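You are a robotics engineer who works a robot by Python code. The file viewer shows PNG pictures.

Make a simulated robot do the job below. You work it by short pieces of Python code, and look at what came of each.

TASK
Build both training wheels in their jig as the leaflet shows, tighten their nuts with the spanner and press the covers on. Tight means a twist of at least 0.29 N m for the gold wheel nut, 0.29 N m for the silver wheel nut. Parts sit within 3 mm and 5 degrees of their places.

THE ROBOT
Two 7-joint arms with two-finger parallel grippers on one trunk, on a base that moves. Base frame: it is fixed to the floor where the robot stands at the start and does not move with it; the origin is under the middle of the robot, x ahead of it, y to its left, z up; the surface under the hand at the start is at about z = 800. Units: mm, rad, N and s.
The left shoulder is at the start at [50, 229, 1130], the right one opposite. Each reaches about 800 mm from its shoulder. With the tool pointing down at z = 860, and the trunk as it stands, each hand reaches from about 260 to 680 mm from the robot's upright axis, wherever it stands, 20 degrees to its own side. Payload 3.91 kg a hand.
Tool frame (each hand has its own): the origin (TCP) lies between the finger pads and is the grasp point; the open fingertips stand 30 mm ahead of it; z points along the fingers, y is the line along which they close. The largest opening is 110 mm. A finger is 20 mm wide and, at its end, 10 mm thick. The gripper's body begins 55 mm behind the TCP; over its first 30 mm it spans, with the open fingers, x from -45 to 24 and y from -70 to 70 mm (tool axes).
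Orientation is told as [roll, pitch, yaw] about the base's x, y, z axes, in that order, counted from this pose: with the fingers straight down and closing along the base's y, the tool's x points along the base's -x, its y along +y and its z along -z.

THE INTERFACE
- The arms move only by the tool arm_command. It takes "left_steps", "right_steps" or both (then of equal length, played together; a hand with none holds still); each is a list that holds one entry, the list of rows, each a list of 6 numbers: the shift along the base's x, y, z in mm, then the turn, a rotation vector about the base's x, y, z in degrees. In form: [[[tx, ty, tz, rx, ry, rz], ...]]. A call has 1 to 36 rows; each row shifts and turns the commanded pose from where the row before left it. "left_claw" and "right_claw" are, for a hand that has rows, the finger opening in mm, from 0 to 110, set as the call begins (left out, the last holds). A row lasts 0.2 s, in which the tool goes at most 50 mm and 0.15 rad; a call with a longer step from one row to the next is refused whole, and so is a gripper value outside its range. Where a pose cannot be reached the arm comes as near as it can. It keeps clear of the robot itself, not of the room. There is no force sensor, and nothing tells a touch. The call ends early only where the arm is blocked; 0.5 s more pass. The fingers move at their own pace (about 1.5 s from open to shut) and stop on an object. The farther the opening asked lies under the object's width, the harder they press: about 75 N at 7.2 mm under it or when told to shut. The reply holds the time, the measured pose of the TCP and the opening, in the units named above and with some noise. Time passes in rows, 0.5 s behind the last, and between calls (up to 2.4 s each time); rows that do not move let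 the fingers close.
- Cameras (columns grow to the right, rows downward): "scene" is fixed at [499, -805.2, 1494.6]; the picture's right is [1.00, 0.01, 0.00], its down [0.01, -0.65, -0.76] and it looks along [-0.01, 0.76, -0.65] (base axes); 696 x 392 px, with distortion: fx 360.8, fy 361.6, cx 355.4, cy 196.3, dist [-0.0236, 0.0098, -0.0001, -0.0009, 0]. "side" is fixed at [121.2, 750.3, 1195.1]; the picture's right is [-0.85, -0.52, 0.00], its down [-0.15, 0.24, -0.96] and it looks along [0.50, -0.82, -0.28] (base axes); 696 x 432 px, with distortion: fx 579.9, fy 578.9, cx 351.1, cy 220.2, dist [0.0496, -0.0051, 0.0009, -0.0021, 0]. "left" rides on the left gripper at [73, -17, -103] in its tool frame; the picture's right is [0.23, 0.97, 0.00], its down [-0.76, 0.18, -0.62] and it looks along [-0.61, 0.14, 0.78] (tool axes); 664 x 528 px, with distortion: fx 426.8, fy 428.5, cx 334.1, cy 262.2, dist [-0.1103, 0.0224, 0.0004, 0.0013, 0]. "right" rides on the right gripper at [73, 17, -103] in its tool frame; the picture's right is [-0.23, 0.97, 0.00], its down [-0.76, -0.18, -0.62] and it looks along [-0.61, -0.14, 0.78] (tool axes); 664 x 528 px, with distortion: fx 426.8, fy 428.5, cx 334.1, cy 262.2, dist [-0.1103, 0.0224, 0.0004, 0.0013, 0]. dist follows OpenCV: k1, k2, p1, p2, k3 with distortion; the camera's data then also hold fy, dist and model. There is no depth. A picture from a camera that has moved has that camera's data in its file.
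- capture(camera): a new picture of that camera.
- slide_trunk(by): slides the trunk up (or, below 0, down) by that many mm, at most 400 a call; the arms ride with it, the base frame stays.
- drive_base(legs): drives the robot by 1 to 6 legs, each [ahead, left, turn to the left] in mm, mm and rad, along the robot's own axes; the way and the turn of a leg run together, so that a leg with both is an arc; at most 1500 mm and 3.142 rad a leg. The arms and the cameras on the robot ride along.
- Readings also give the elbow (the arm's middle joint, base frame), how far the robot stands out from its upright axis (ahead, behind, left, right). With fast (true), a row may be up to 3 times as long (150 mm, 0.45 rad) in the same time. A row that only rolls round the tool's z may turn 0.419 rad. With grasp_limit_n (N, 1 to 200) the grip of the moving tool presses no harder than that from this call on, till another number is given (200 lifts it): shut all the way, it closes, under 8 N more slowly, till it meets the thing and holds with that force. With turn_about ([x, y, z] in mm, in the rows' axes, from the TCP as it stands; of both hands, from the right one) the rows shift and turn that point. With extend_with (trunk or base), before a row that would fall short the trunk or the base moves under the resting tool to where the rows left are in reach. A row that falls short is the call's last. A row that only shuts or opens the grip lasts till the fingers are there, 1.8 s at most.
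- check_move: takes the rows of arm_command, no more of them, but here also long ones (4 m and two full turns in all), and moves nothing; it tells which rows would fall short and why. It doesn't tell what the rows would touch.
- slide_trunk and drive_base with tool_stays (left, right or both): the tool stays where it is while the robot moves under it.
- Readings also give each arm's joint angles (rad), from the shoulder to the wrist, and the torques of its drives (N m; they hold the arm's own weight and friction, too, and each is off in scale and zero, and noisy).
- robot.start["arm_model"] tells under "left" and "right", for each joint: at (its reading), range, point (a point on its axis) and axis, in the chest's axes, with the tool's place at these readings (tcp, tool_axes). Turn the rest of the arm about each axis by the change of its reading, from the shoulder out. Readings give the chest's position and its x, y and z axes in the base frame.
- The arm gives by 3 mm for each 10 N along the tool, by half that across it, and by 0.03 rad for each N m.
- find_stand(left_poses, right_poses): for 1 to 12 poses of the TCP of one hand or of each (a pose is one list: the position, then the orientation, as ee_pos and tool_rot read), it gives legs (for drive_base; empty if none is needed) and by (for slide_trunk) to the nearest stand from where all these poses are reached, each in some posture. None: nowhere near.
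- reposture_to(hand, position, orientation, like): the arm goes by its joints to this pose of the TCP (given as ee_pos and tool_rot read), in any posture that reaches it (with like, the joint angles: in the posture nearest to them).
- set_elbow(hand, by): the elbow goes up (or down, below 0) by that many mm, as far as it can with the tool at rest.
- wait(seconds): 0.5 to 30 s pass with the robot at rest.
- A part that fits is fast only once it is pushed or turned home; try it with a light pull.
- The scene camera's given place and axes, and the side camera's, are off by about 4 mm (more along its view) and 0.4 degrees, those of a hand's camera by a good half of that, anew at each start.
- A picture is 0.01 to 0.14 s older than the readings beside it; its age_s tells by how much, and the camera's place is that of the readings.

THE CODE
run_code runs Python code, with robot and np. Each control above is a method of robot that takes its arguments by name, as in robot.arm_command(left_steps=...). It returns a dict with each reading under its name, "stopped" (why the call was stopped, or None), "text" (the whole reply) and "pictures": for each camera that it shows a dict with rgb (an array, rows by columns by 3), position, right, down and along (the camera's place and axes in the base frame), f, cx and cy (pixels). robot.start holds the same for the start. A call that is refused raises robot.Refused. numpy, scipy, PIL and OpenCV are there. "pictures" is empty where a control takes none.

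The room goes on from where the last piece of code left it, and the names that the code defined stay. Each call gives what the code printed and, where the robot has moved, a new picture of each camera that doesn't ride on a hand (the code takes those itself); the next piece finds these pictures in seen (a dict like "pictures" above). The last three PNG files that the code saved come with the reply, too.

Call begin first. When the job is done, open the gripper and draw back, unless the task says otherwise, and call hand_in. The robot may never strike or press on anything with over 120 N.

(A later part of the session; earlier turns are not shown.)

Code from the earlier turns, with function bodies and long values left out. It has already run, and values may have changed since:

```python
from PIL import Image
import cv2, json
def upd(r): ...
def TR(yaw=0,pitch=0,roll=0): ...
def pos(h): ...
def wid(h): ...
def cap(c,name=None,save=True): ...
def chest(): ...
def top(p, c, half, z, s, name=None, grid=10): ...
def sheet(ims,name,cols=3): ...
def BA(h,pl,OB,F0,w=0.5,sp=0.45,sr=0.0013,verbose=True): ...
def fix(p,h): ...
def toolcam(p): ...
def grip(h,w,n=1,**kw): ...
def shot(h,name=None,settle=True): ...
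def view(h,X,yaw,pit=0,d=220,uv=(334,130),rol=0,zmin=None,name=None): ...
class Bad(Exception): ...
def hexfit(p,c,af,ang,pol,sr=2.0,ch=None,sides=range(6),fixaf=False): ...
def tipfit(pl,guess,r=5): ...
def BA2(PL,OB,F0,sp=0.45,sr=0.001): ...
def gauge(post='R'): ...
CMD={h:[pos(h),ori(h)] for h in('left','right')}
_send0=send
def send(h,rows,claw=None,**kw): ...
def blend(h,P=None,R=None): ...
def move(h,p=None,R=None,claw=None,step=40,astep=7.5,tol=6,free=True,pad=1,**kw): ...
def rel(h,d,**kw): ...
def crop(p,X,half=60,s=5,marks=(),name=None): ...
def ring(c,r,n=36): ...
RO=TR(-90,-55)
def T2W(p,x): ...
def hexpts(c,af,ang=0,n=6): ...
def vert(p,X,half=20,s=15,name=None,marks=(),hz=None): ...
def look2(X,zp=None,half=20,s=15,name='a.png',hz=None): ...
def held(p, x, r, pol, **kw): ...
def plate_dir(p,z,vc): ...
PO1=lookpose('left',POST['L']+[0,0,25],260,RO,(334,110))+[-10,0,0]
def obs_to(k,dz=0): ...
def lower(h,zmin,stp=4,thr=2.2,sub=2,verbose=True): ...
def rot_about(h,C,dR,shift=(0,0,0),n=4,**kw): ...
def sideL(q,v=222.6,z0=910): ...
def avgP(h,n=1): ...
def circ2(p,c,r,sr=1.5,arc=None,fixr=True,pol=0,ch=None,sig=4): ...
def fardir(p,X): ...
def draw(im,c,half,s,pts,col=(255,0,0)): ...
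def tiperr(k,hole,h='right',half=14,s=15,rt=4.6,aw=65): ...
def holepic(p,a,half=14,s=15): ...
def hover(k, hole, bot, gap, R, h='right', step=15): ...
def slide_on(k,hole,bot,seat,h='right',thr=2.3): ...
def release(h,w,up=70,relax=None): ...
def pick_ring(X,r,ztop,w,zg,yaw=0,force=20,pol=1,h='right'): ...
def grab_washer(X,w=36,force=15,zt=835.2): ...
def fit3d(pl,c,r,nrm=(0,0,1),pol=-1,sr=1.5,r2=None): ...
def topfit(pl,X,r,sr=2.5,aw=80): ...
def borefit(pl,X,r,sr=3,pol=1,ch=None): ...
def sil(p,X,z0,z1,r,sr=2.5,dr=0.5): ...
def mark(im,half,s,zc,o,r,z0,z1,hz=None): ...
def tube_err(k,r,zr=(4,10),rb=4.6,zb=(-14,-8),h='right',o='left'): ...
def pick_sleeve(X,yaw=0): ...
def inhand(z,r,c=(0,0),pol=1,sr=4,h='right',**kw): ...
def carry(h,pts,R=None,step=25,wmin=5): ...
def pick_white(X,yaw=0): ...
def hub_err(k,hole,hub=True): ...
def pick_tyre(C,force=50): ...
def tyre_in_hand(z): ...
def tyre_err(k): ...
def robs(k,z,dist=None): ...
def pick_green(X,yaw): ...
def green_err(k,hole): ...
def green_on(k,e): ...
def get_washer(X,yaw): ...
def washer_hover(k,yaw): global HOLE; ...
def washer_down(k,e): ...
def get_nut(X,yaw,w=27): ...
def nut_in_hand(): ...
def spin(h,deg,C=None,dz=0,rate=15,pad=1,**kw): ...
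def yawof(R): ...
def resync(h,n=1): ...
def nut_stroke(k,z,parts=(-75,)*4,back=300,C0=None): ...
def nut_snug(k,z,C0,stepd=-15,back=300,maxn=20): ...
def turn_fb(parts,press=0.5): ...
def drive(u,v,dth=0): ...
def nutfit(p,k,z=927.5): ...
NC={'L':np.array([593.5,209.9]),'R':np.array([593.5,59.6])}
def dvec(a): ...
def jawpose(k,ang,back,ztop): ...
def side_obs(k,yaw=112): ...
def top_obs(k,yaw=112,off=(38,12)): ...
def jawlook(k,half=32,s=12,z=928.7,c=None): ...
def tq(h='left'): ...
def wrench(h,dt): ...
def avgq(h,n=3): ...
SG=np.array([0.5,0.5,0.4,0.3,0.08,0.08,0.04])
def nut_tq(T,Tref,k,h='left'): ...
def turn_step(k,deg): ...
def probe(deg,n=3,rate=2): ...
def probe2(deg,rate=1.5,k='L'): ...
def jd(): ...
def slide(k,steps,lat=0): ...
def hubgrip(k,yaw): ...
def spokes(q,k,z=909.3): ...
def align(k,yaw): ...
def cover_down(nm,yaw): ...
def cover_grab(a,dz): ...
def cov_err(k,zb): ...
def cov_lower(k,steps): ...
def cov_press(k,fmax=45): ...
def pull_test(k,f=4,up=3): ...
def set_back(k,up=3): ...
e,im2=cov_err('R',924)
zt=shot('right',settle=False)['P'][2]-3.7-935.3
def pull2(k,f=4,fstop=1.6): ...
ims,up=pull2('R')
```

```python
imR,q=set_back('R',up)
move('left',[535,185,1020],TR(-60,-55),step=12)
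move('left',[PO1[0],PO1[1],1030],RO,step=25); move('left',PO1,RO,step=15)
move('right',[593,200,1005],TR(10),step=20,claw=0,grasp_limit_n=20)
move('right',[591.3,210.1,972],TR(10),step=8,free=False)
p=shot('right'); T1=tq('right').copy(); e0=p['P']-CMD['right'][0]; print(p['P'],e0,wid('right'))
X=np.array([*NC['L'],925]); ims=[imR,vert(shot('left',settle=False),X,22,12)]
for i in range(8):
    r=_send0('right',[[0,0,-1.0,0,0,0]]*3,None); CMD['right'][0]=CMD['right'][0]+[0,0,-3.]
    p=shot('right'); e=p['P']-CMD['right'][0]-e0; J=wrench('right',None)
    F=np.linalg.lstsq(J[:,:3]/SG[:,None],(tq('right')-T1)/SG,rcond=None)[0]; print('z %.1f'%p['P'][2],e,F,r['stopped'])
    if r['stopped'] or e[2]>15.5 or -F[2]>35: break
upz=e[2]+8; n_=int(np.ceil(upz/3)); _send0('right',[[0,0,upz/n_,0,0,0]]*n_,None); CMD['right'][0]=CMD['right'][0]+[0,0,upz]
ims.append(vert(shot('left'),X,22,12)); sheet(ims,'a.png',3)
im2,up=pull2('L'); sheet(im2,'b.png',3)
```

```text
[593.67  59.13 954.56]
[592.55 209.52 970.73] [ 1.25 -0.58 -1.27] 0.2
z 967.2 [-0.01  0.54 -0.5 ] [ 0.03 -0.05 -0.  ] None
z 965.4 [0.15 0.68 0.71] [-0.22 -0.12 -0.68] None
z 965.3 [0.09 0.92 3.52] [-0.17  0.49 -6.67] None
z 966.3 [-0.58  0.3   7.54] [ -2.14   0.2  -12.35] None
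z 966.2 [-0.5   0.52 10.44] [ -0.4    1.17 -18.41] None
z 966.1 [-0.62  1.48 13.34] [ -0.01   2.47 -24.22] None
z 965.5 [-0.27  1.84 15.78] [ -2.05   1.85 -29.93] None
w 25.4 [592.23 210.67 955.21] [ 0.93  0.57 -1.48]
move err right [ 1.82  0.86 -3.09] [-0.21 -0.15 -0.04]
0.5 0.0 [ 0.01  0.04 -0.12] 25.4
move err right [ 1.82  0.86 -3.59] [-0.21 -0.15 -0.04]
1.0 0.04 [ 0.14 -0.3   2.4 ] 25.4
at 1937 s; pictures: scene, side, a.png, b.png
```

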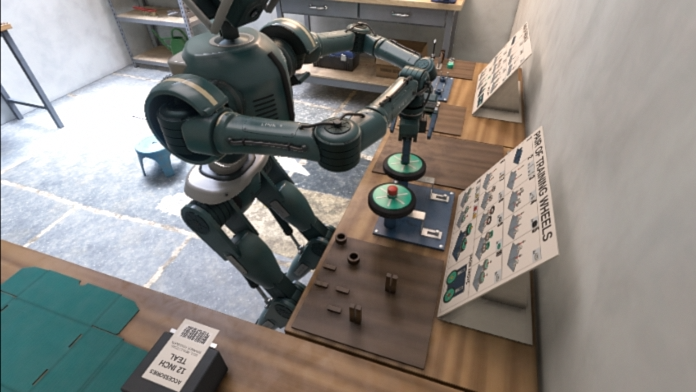

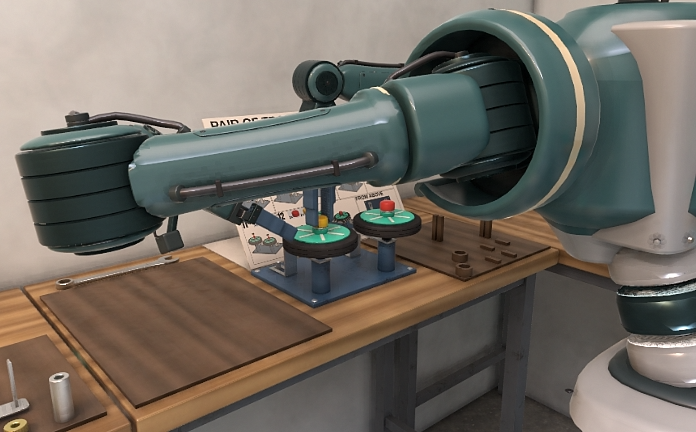

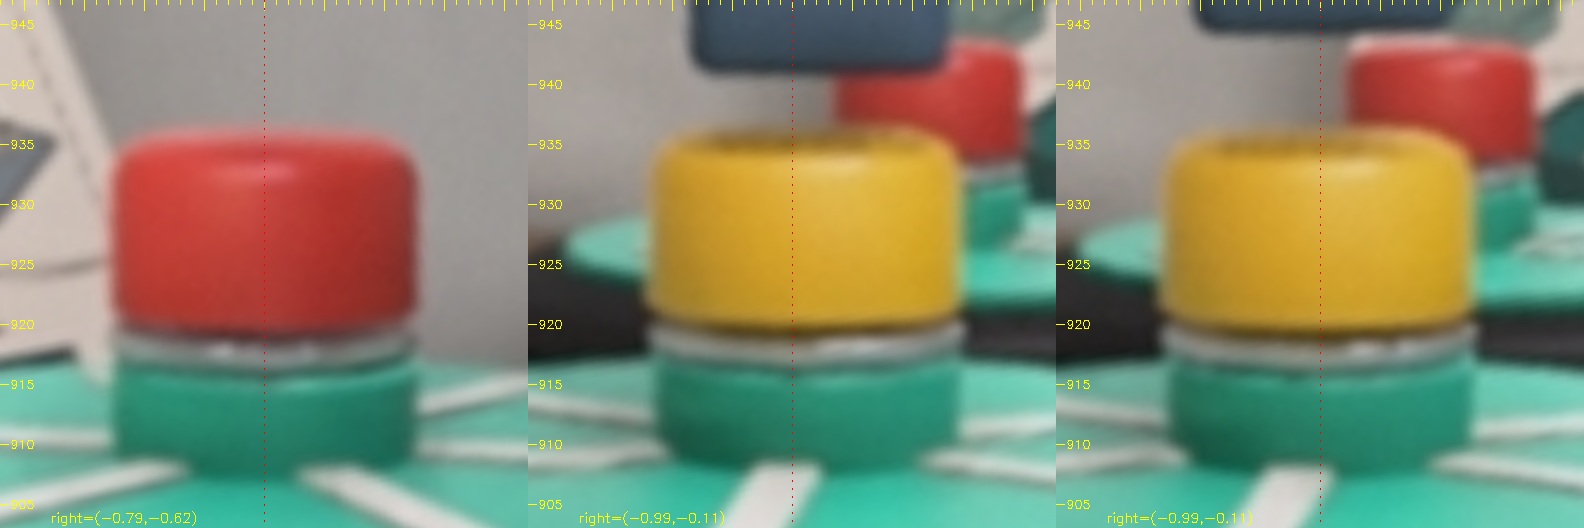

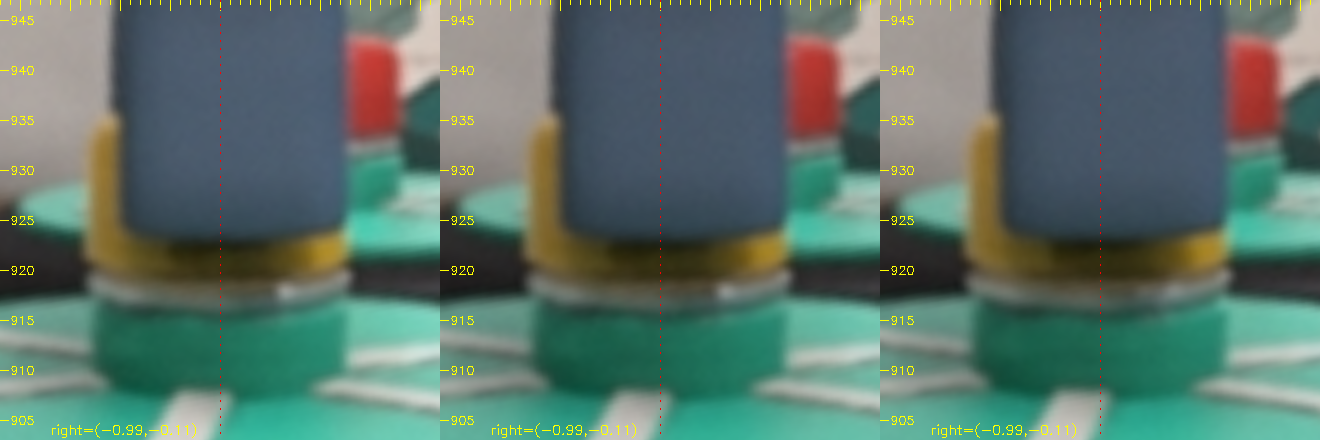

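```python
imL,qL=set_back('L',up)
Image.fromarray(cv2.resize(np.ascontiguousarray(qL['rgb'][::-1,::-1])[280:528,0:500],None,fx=3,fy=3,interpolation=cv2.INTER_CUBIC)).save('c.png')
move('left',[582,340,1030],step=20); move('left',[480,400,1040],TR(-20),step=25,claw=100)
ims=[]
for k in 'LR':
    move('right',[NC[k][0]+8,NC[k][1]-3,1030],TR(0,0),claw=110,step=25,pad=3,grasp_limit_n=200)
    q=shot('right',name='f'+k); im=top(q,np.array([*NC[k],0]),70,909.3,5); ims.append(im)
    print(k,spokes(q,k),circ2(q,[*NC[k],909],47.7,2.5,fixr=False),circ2(q,[*NC[k],935],12,2.5,fixr=False))
sheet(ims,'a.png',2)
move('right',[700,135,1010],TR(0,0),step=20); q=shot('right')
top(q,np.array([700,135,0]),110,815,4,'b.png')
```

```text
[592.19 210.47 955.14]
L (np.float64(29.7), np.float64(0.96)) {'c': array([593.55, 209.35, 909.  ]), 'r': np.float64(47.85), 'score': np.float32(3.8165834)} {'c': array([593.5 , 209.85, 935.  ]), 'r': np.float64(12.4), 'score': np.float32(2.347757)}
R (np.float64(30.1), np.float64(0.96)) {'c': array([593.95,  59.35, 909.  ]), 'r': np.float64(47.900000000000006), 'score': np.float32(3.6100588)} {'c': array([593.7,  59.7, 935. ]), 'r': np.float64(12.1), 'score': np.float32(2.5759935)}
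at 1954 s; pictures: scene, side, c.png, a.png, b.png
```

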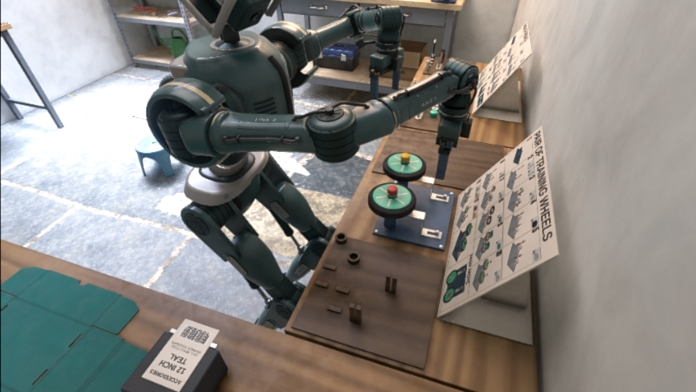

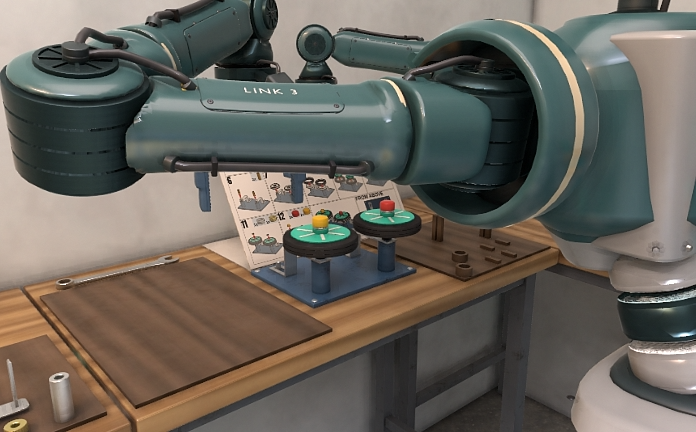

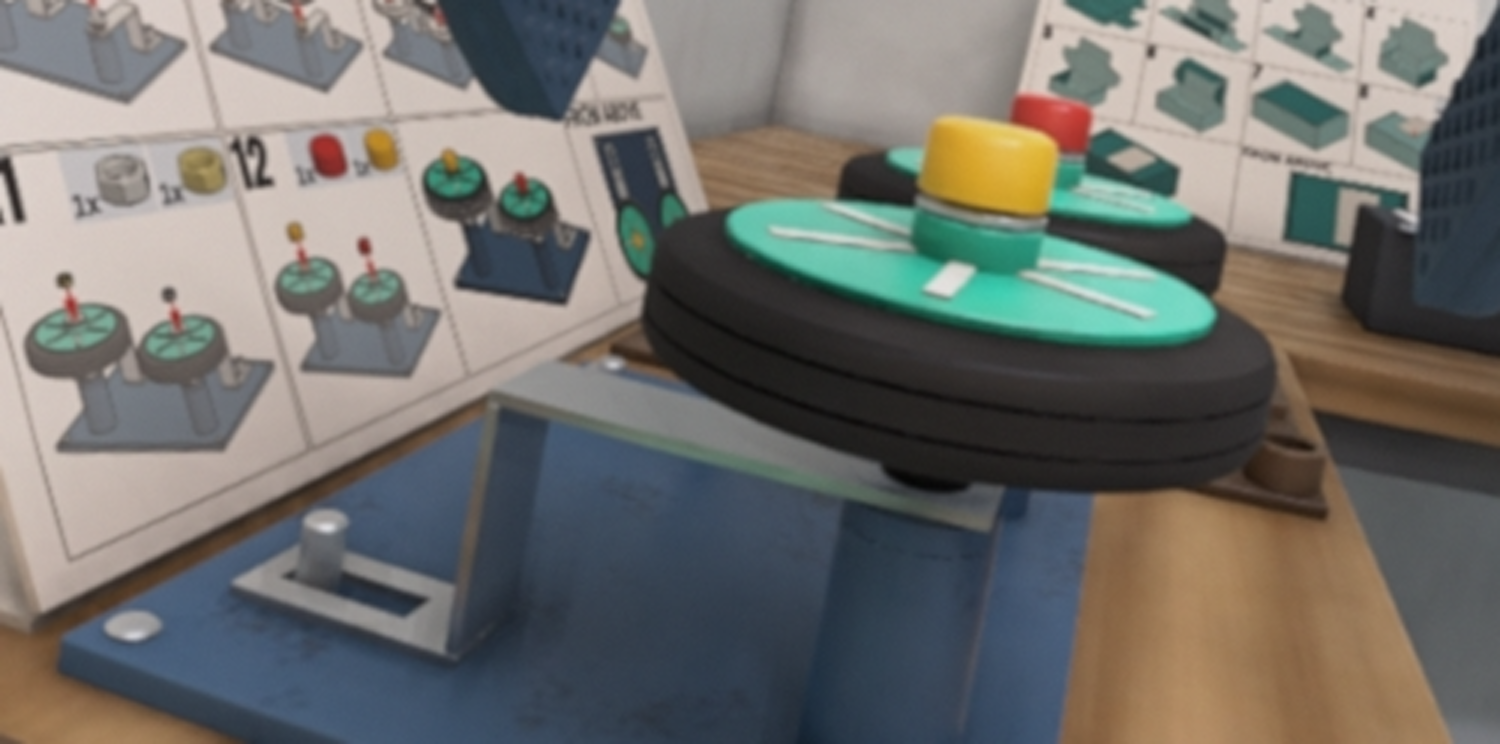

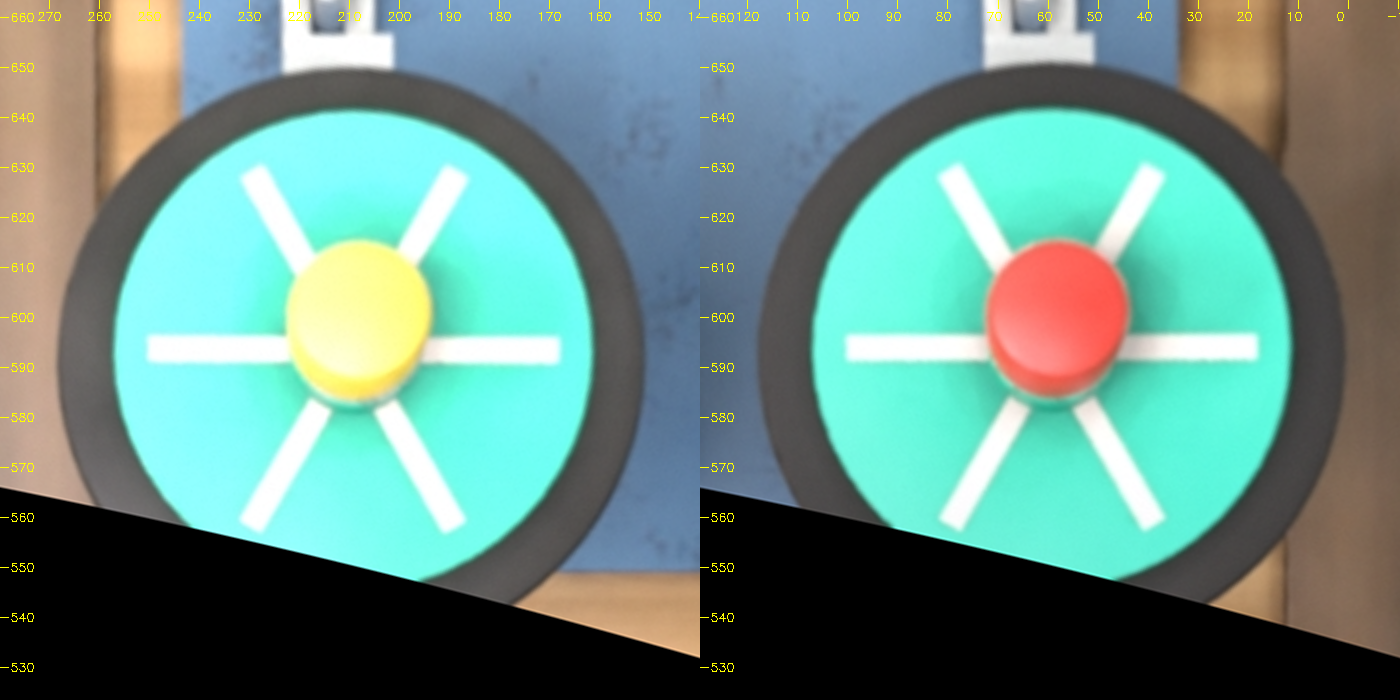

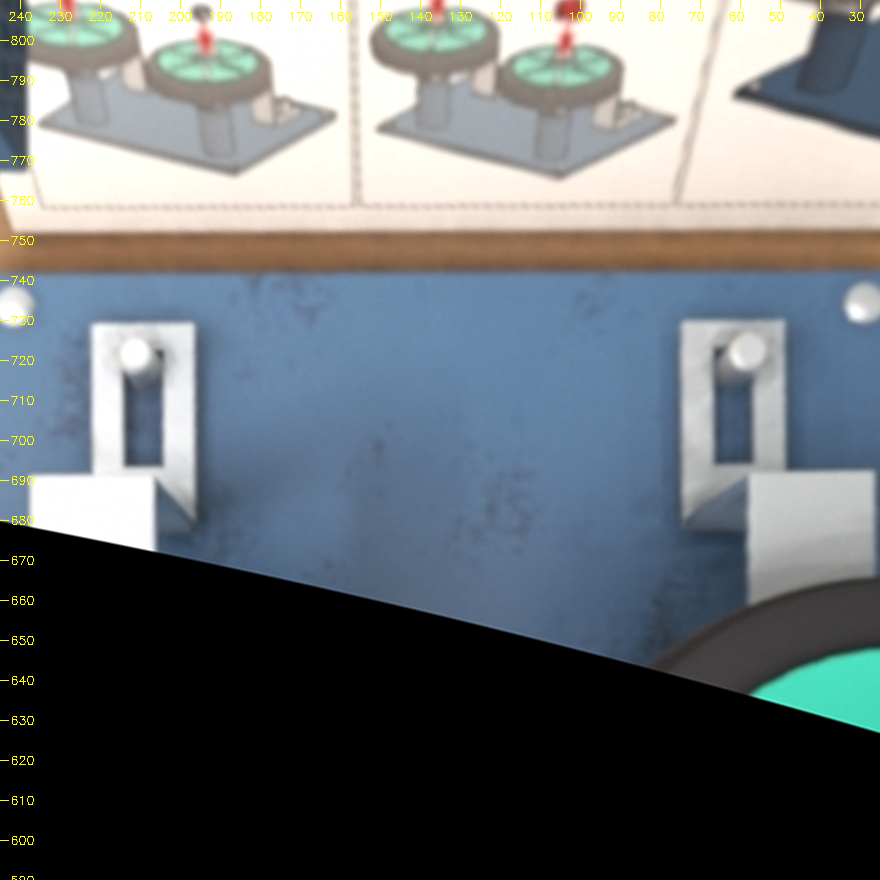

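```python
move('right',[600,0,1050],TR(0,0),step=25)
move('right',[470,-150,1050],TR(0,0),claw=110,step=25)
move('left',[460,380,1050],TR(0,0),claw=110,step=25,pad=3)
upd(robot.wait(seconds=2))
print(wid('left'),wid('right'),pos('left'),pos('right'))
s=cap('side',save=False)['rgb']; c=cap('scene',save=False)['rgb']
Image.fromarray(cv2.resize(s[170:330,30:560],None,fx=3,fy=3,interpolation=cv2.INTER_CUBIC)).save('a.png')
Image.fromarray(cv2.resize(c[120:380,270:570],None,fx=3.5,fy=3.5,interpolation=cv2.INTER_CUBIC)).save('b.png')
```

```text
110.1 109.8 [ 460.07  379.95 1049.7 ] [ 469.65 -149.54 1049.2 ]
at 1961 s; pictures: scene, side, a.png, b.png
```

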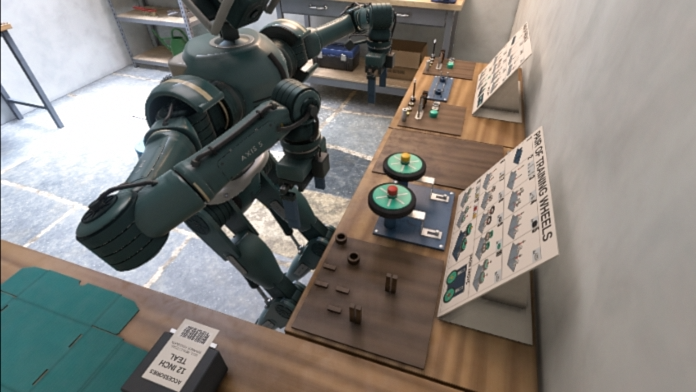

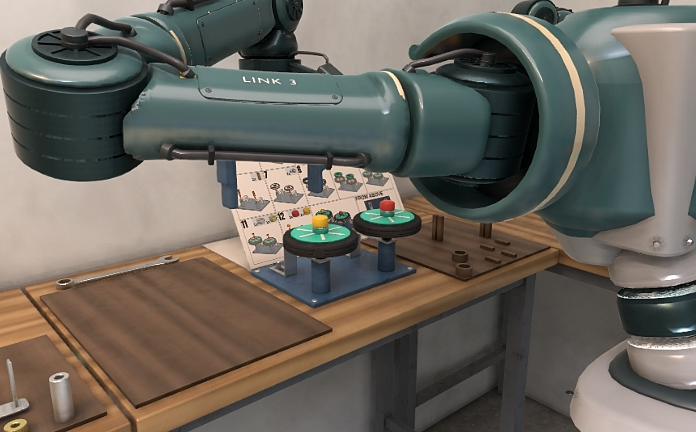

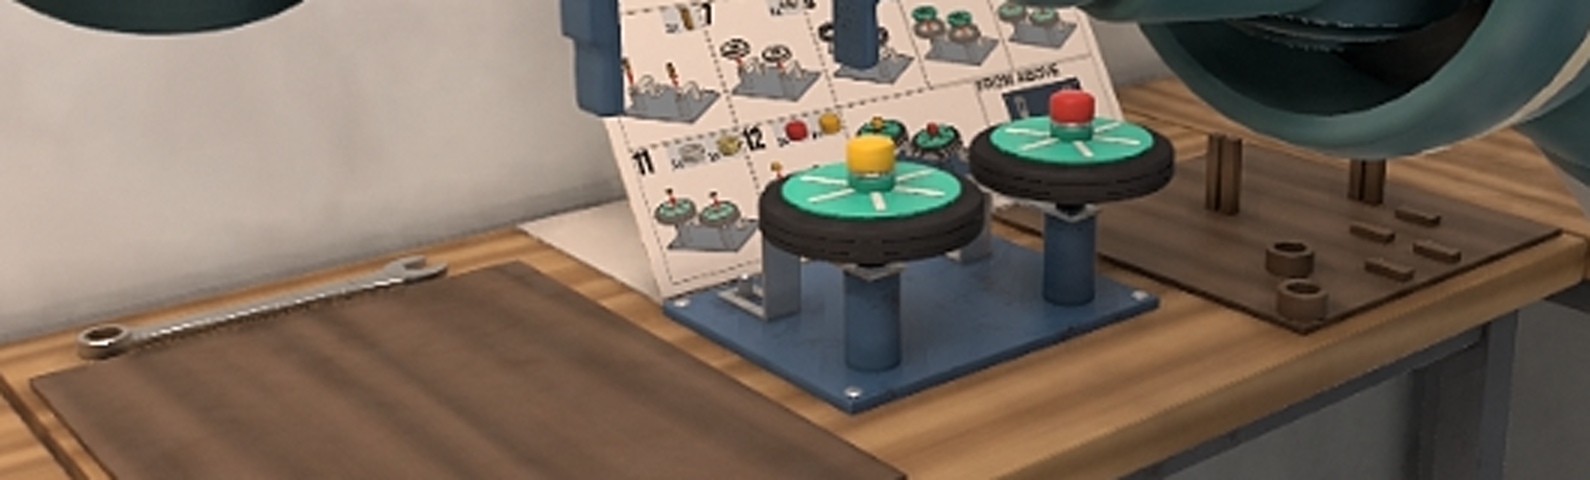

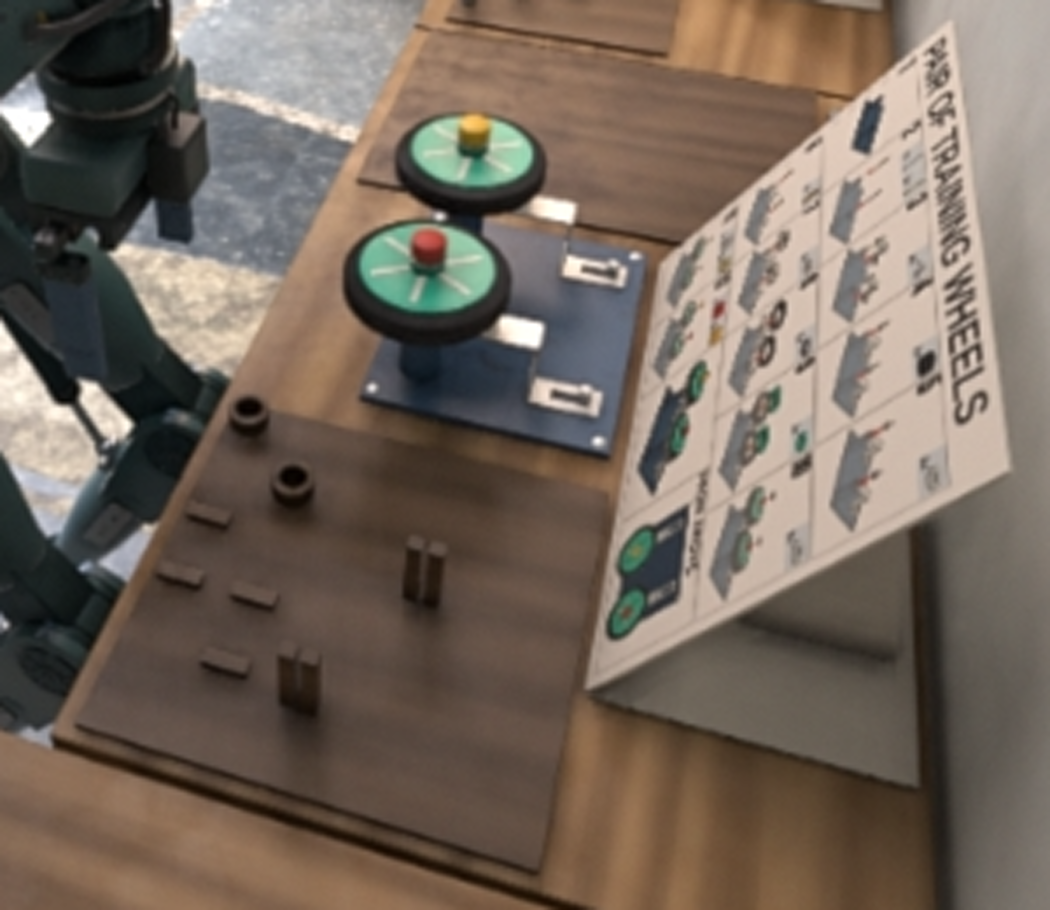

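Request:
hand_in()

```text
Handed in.
```

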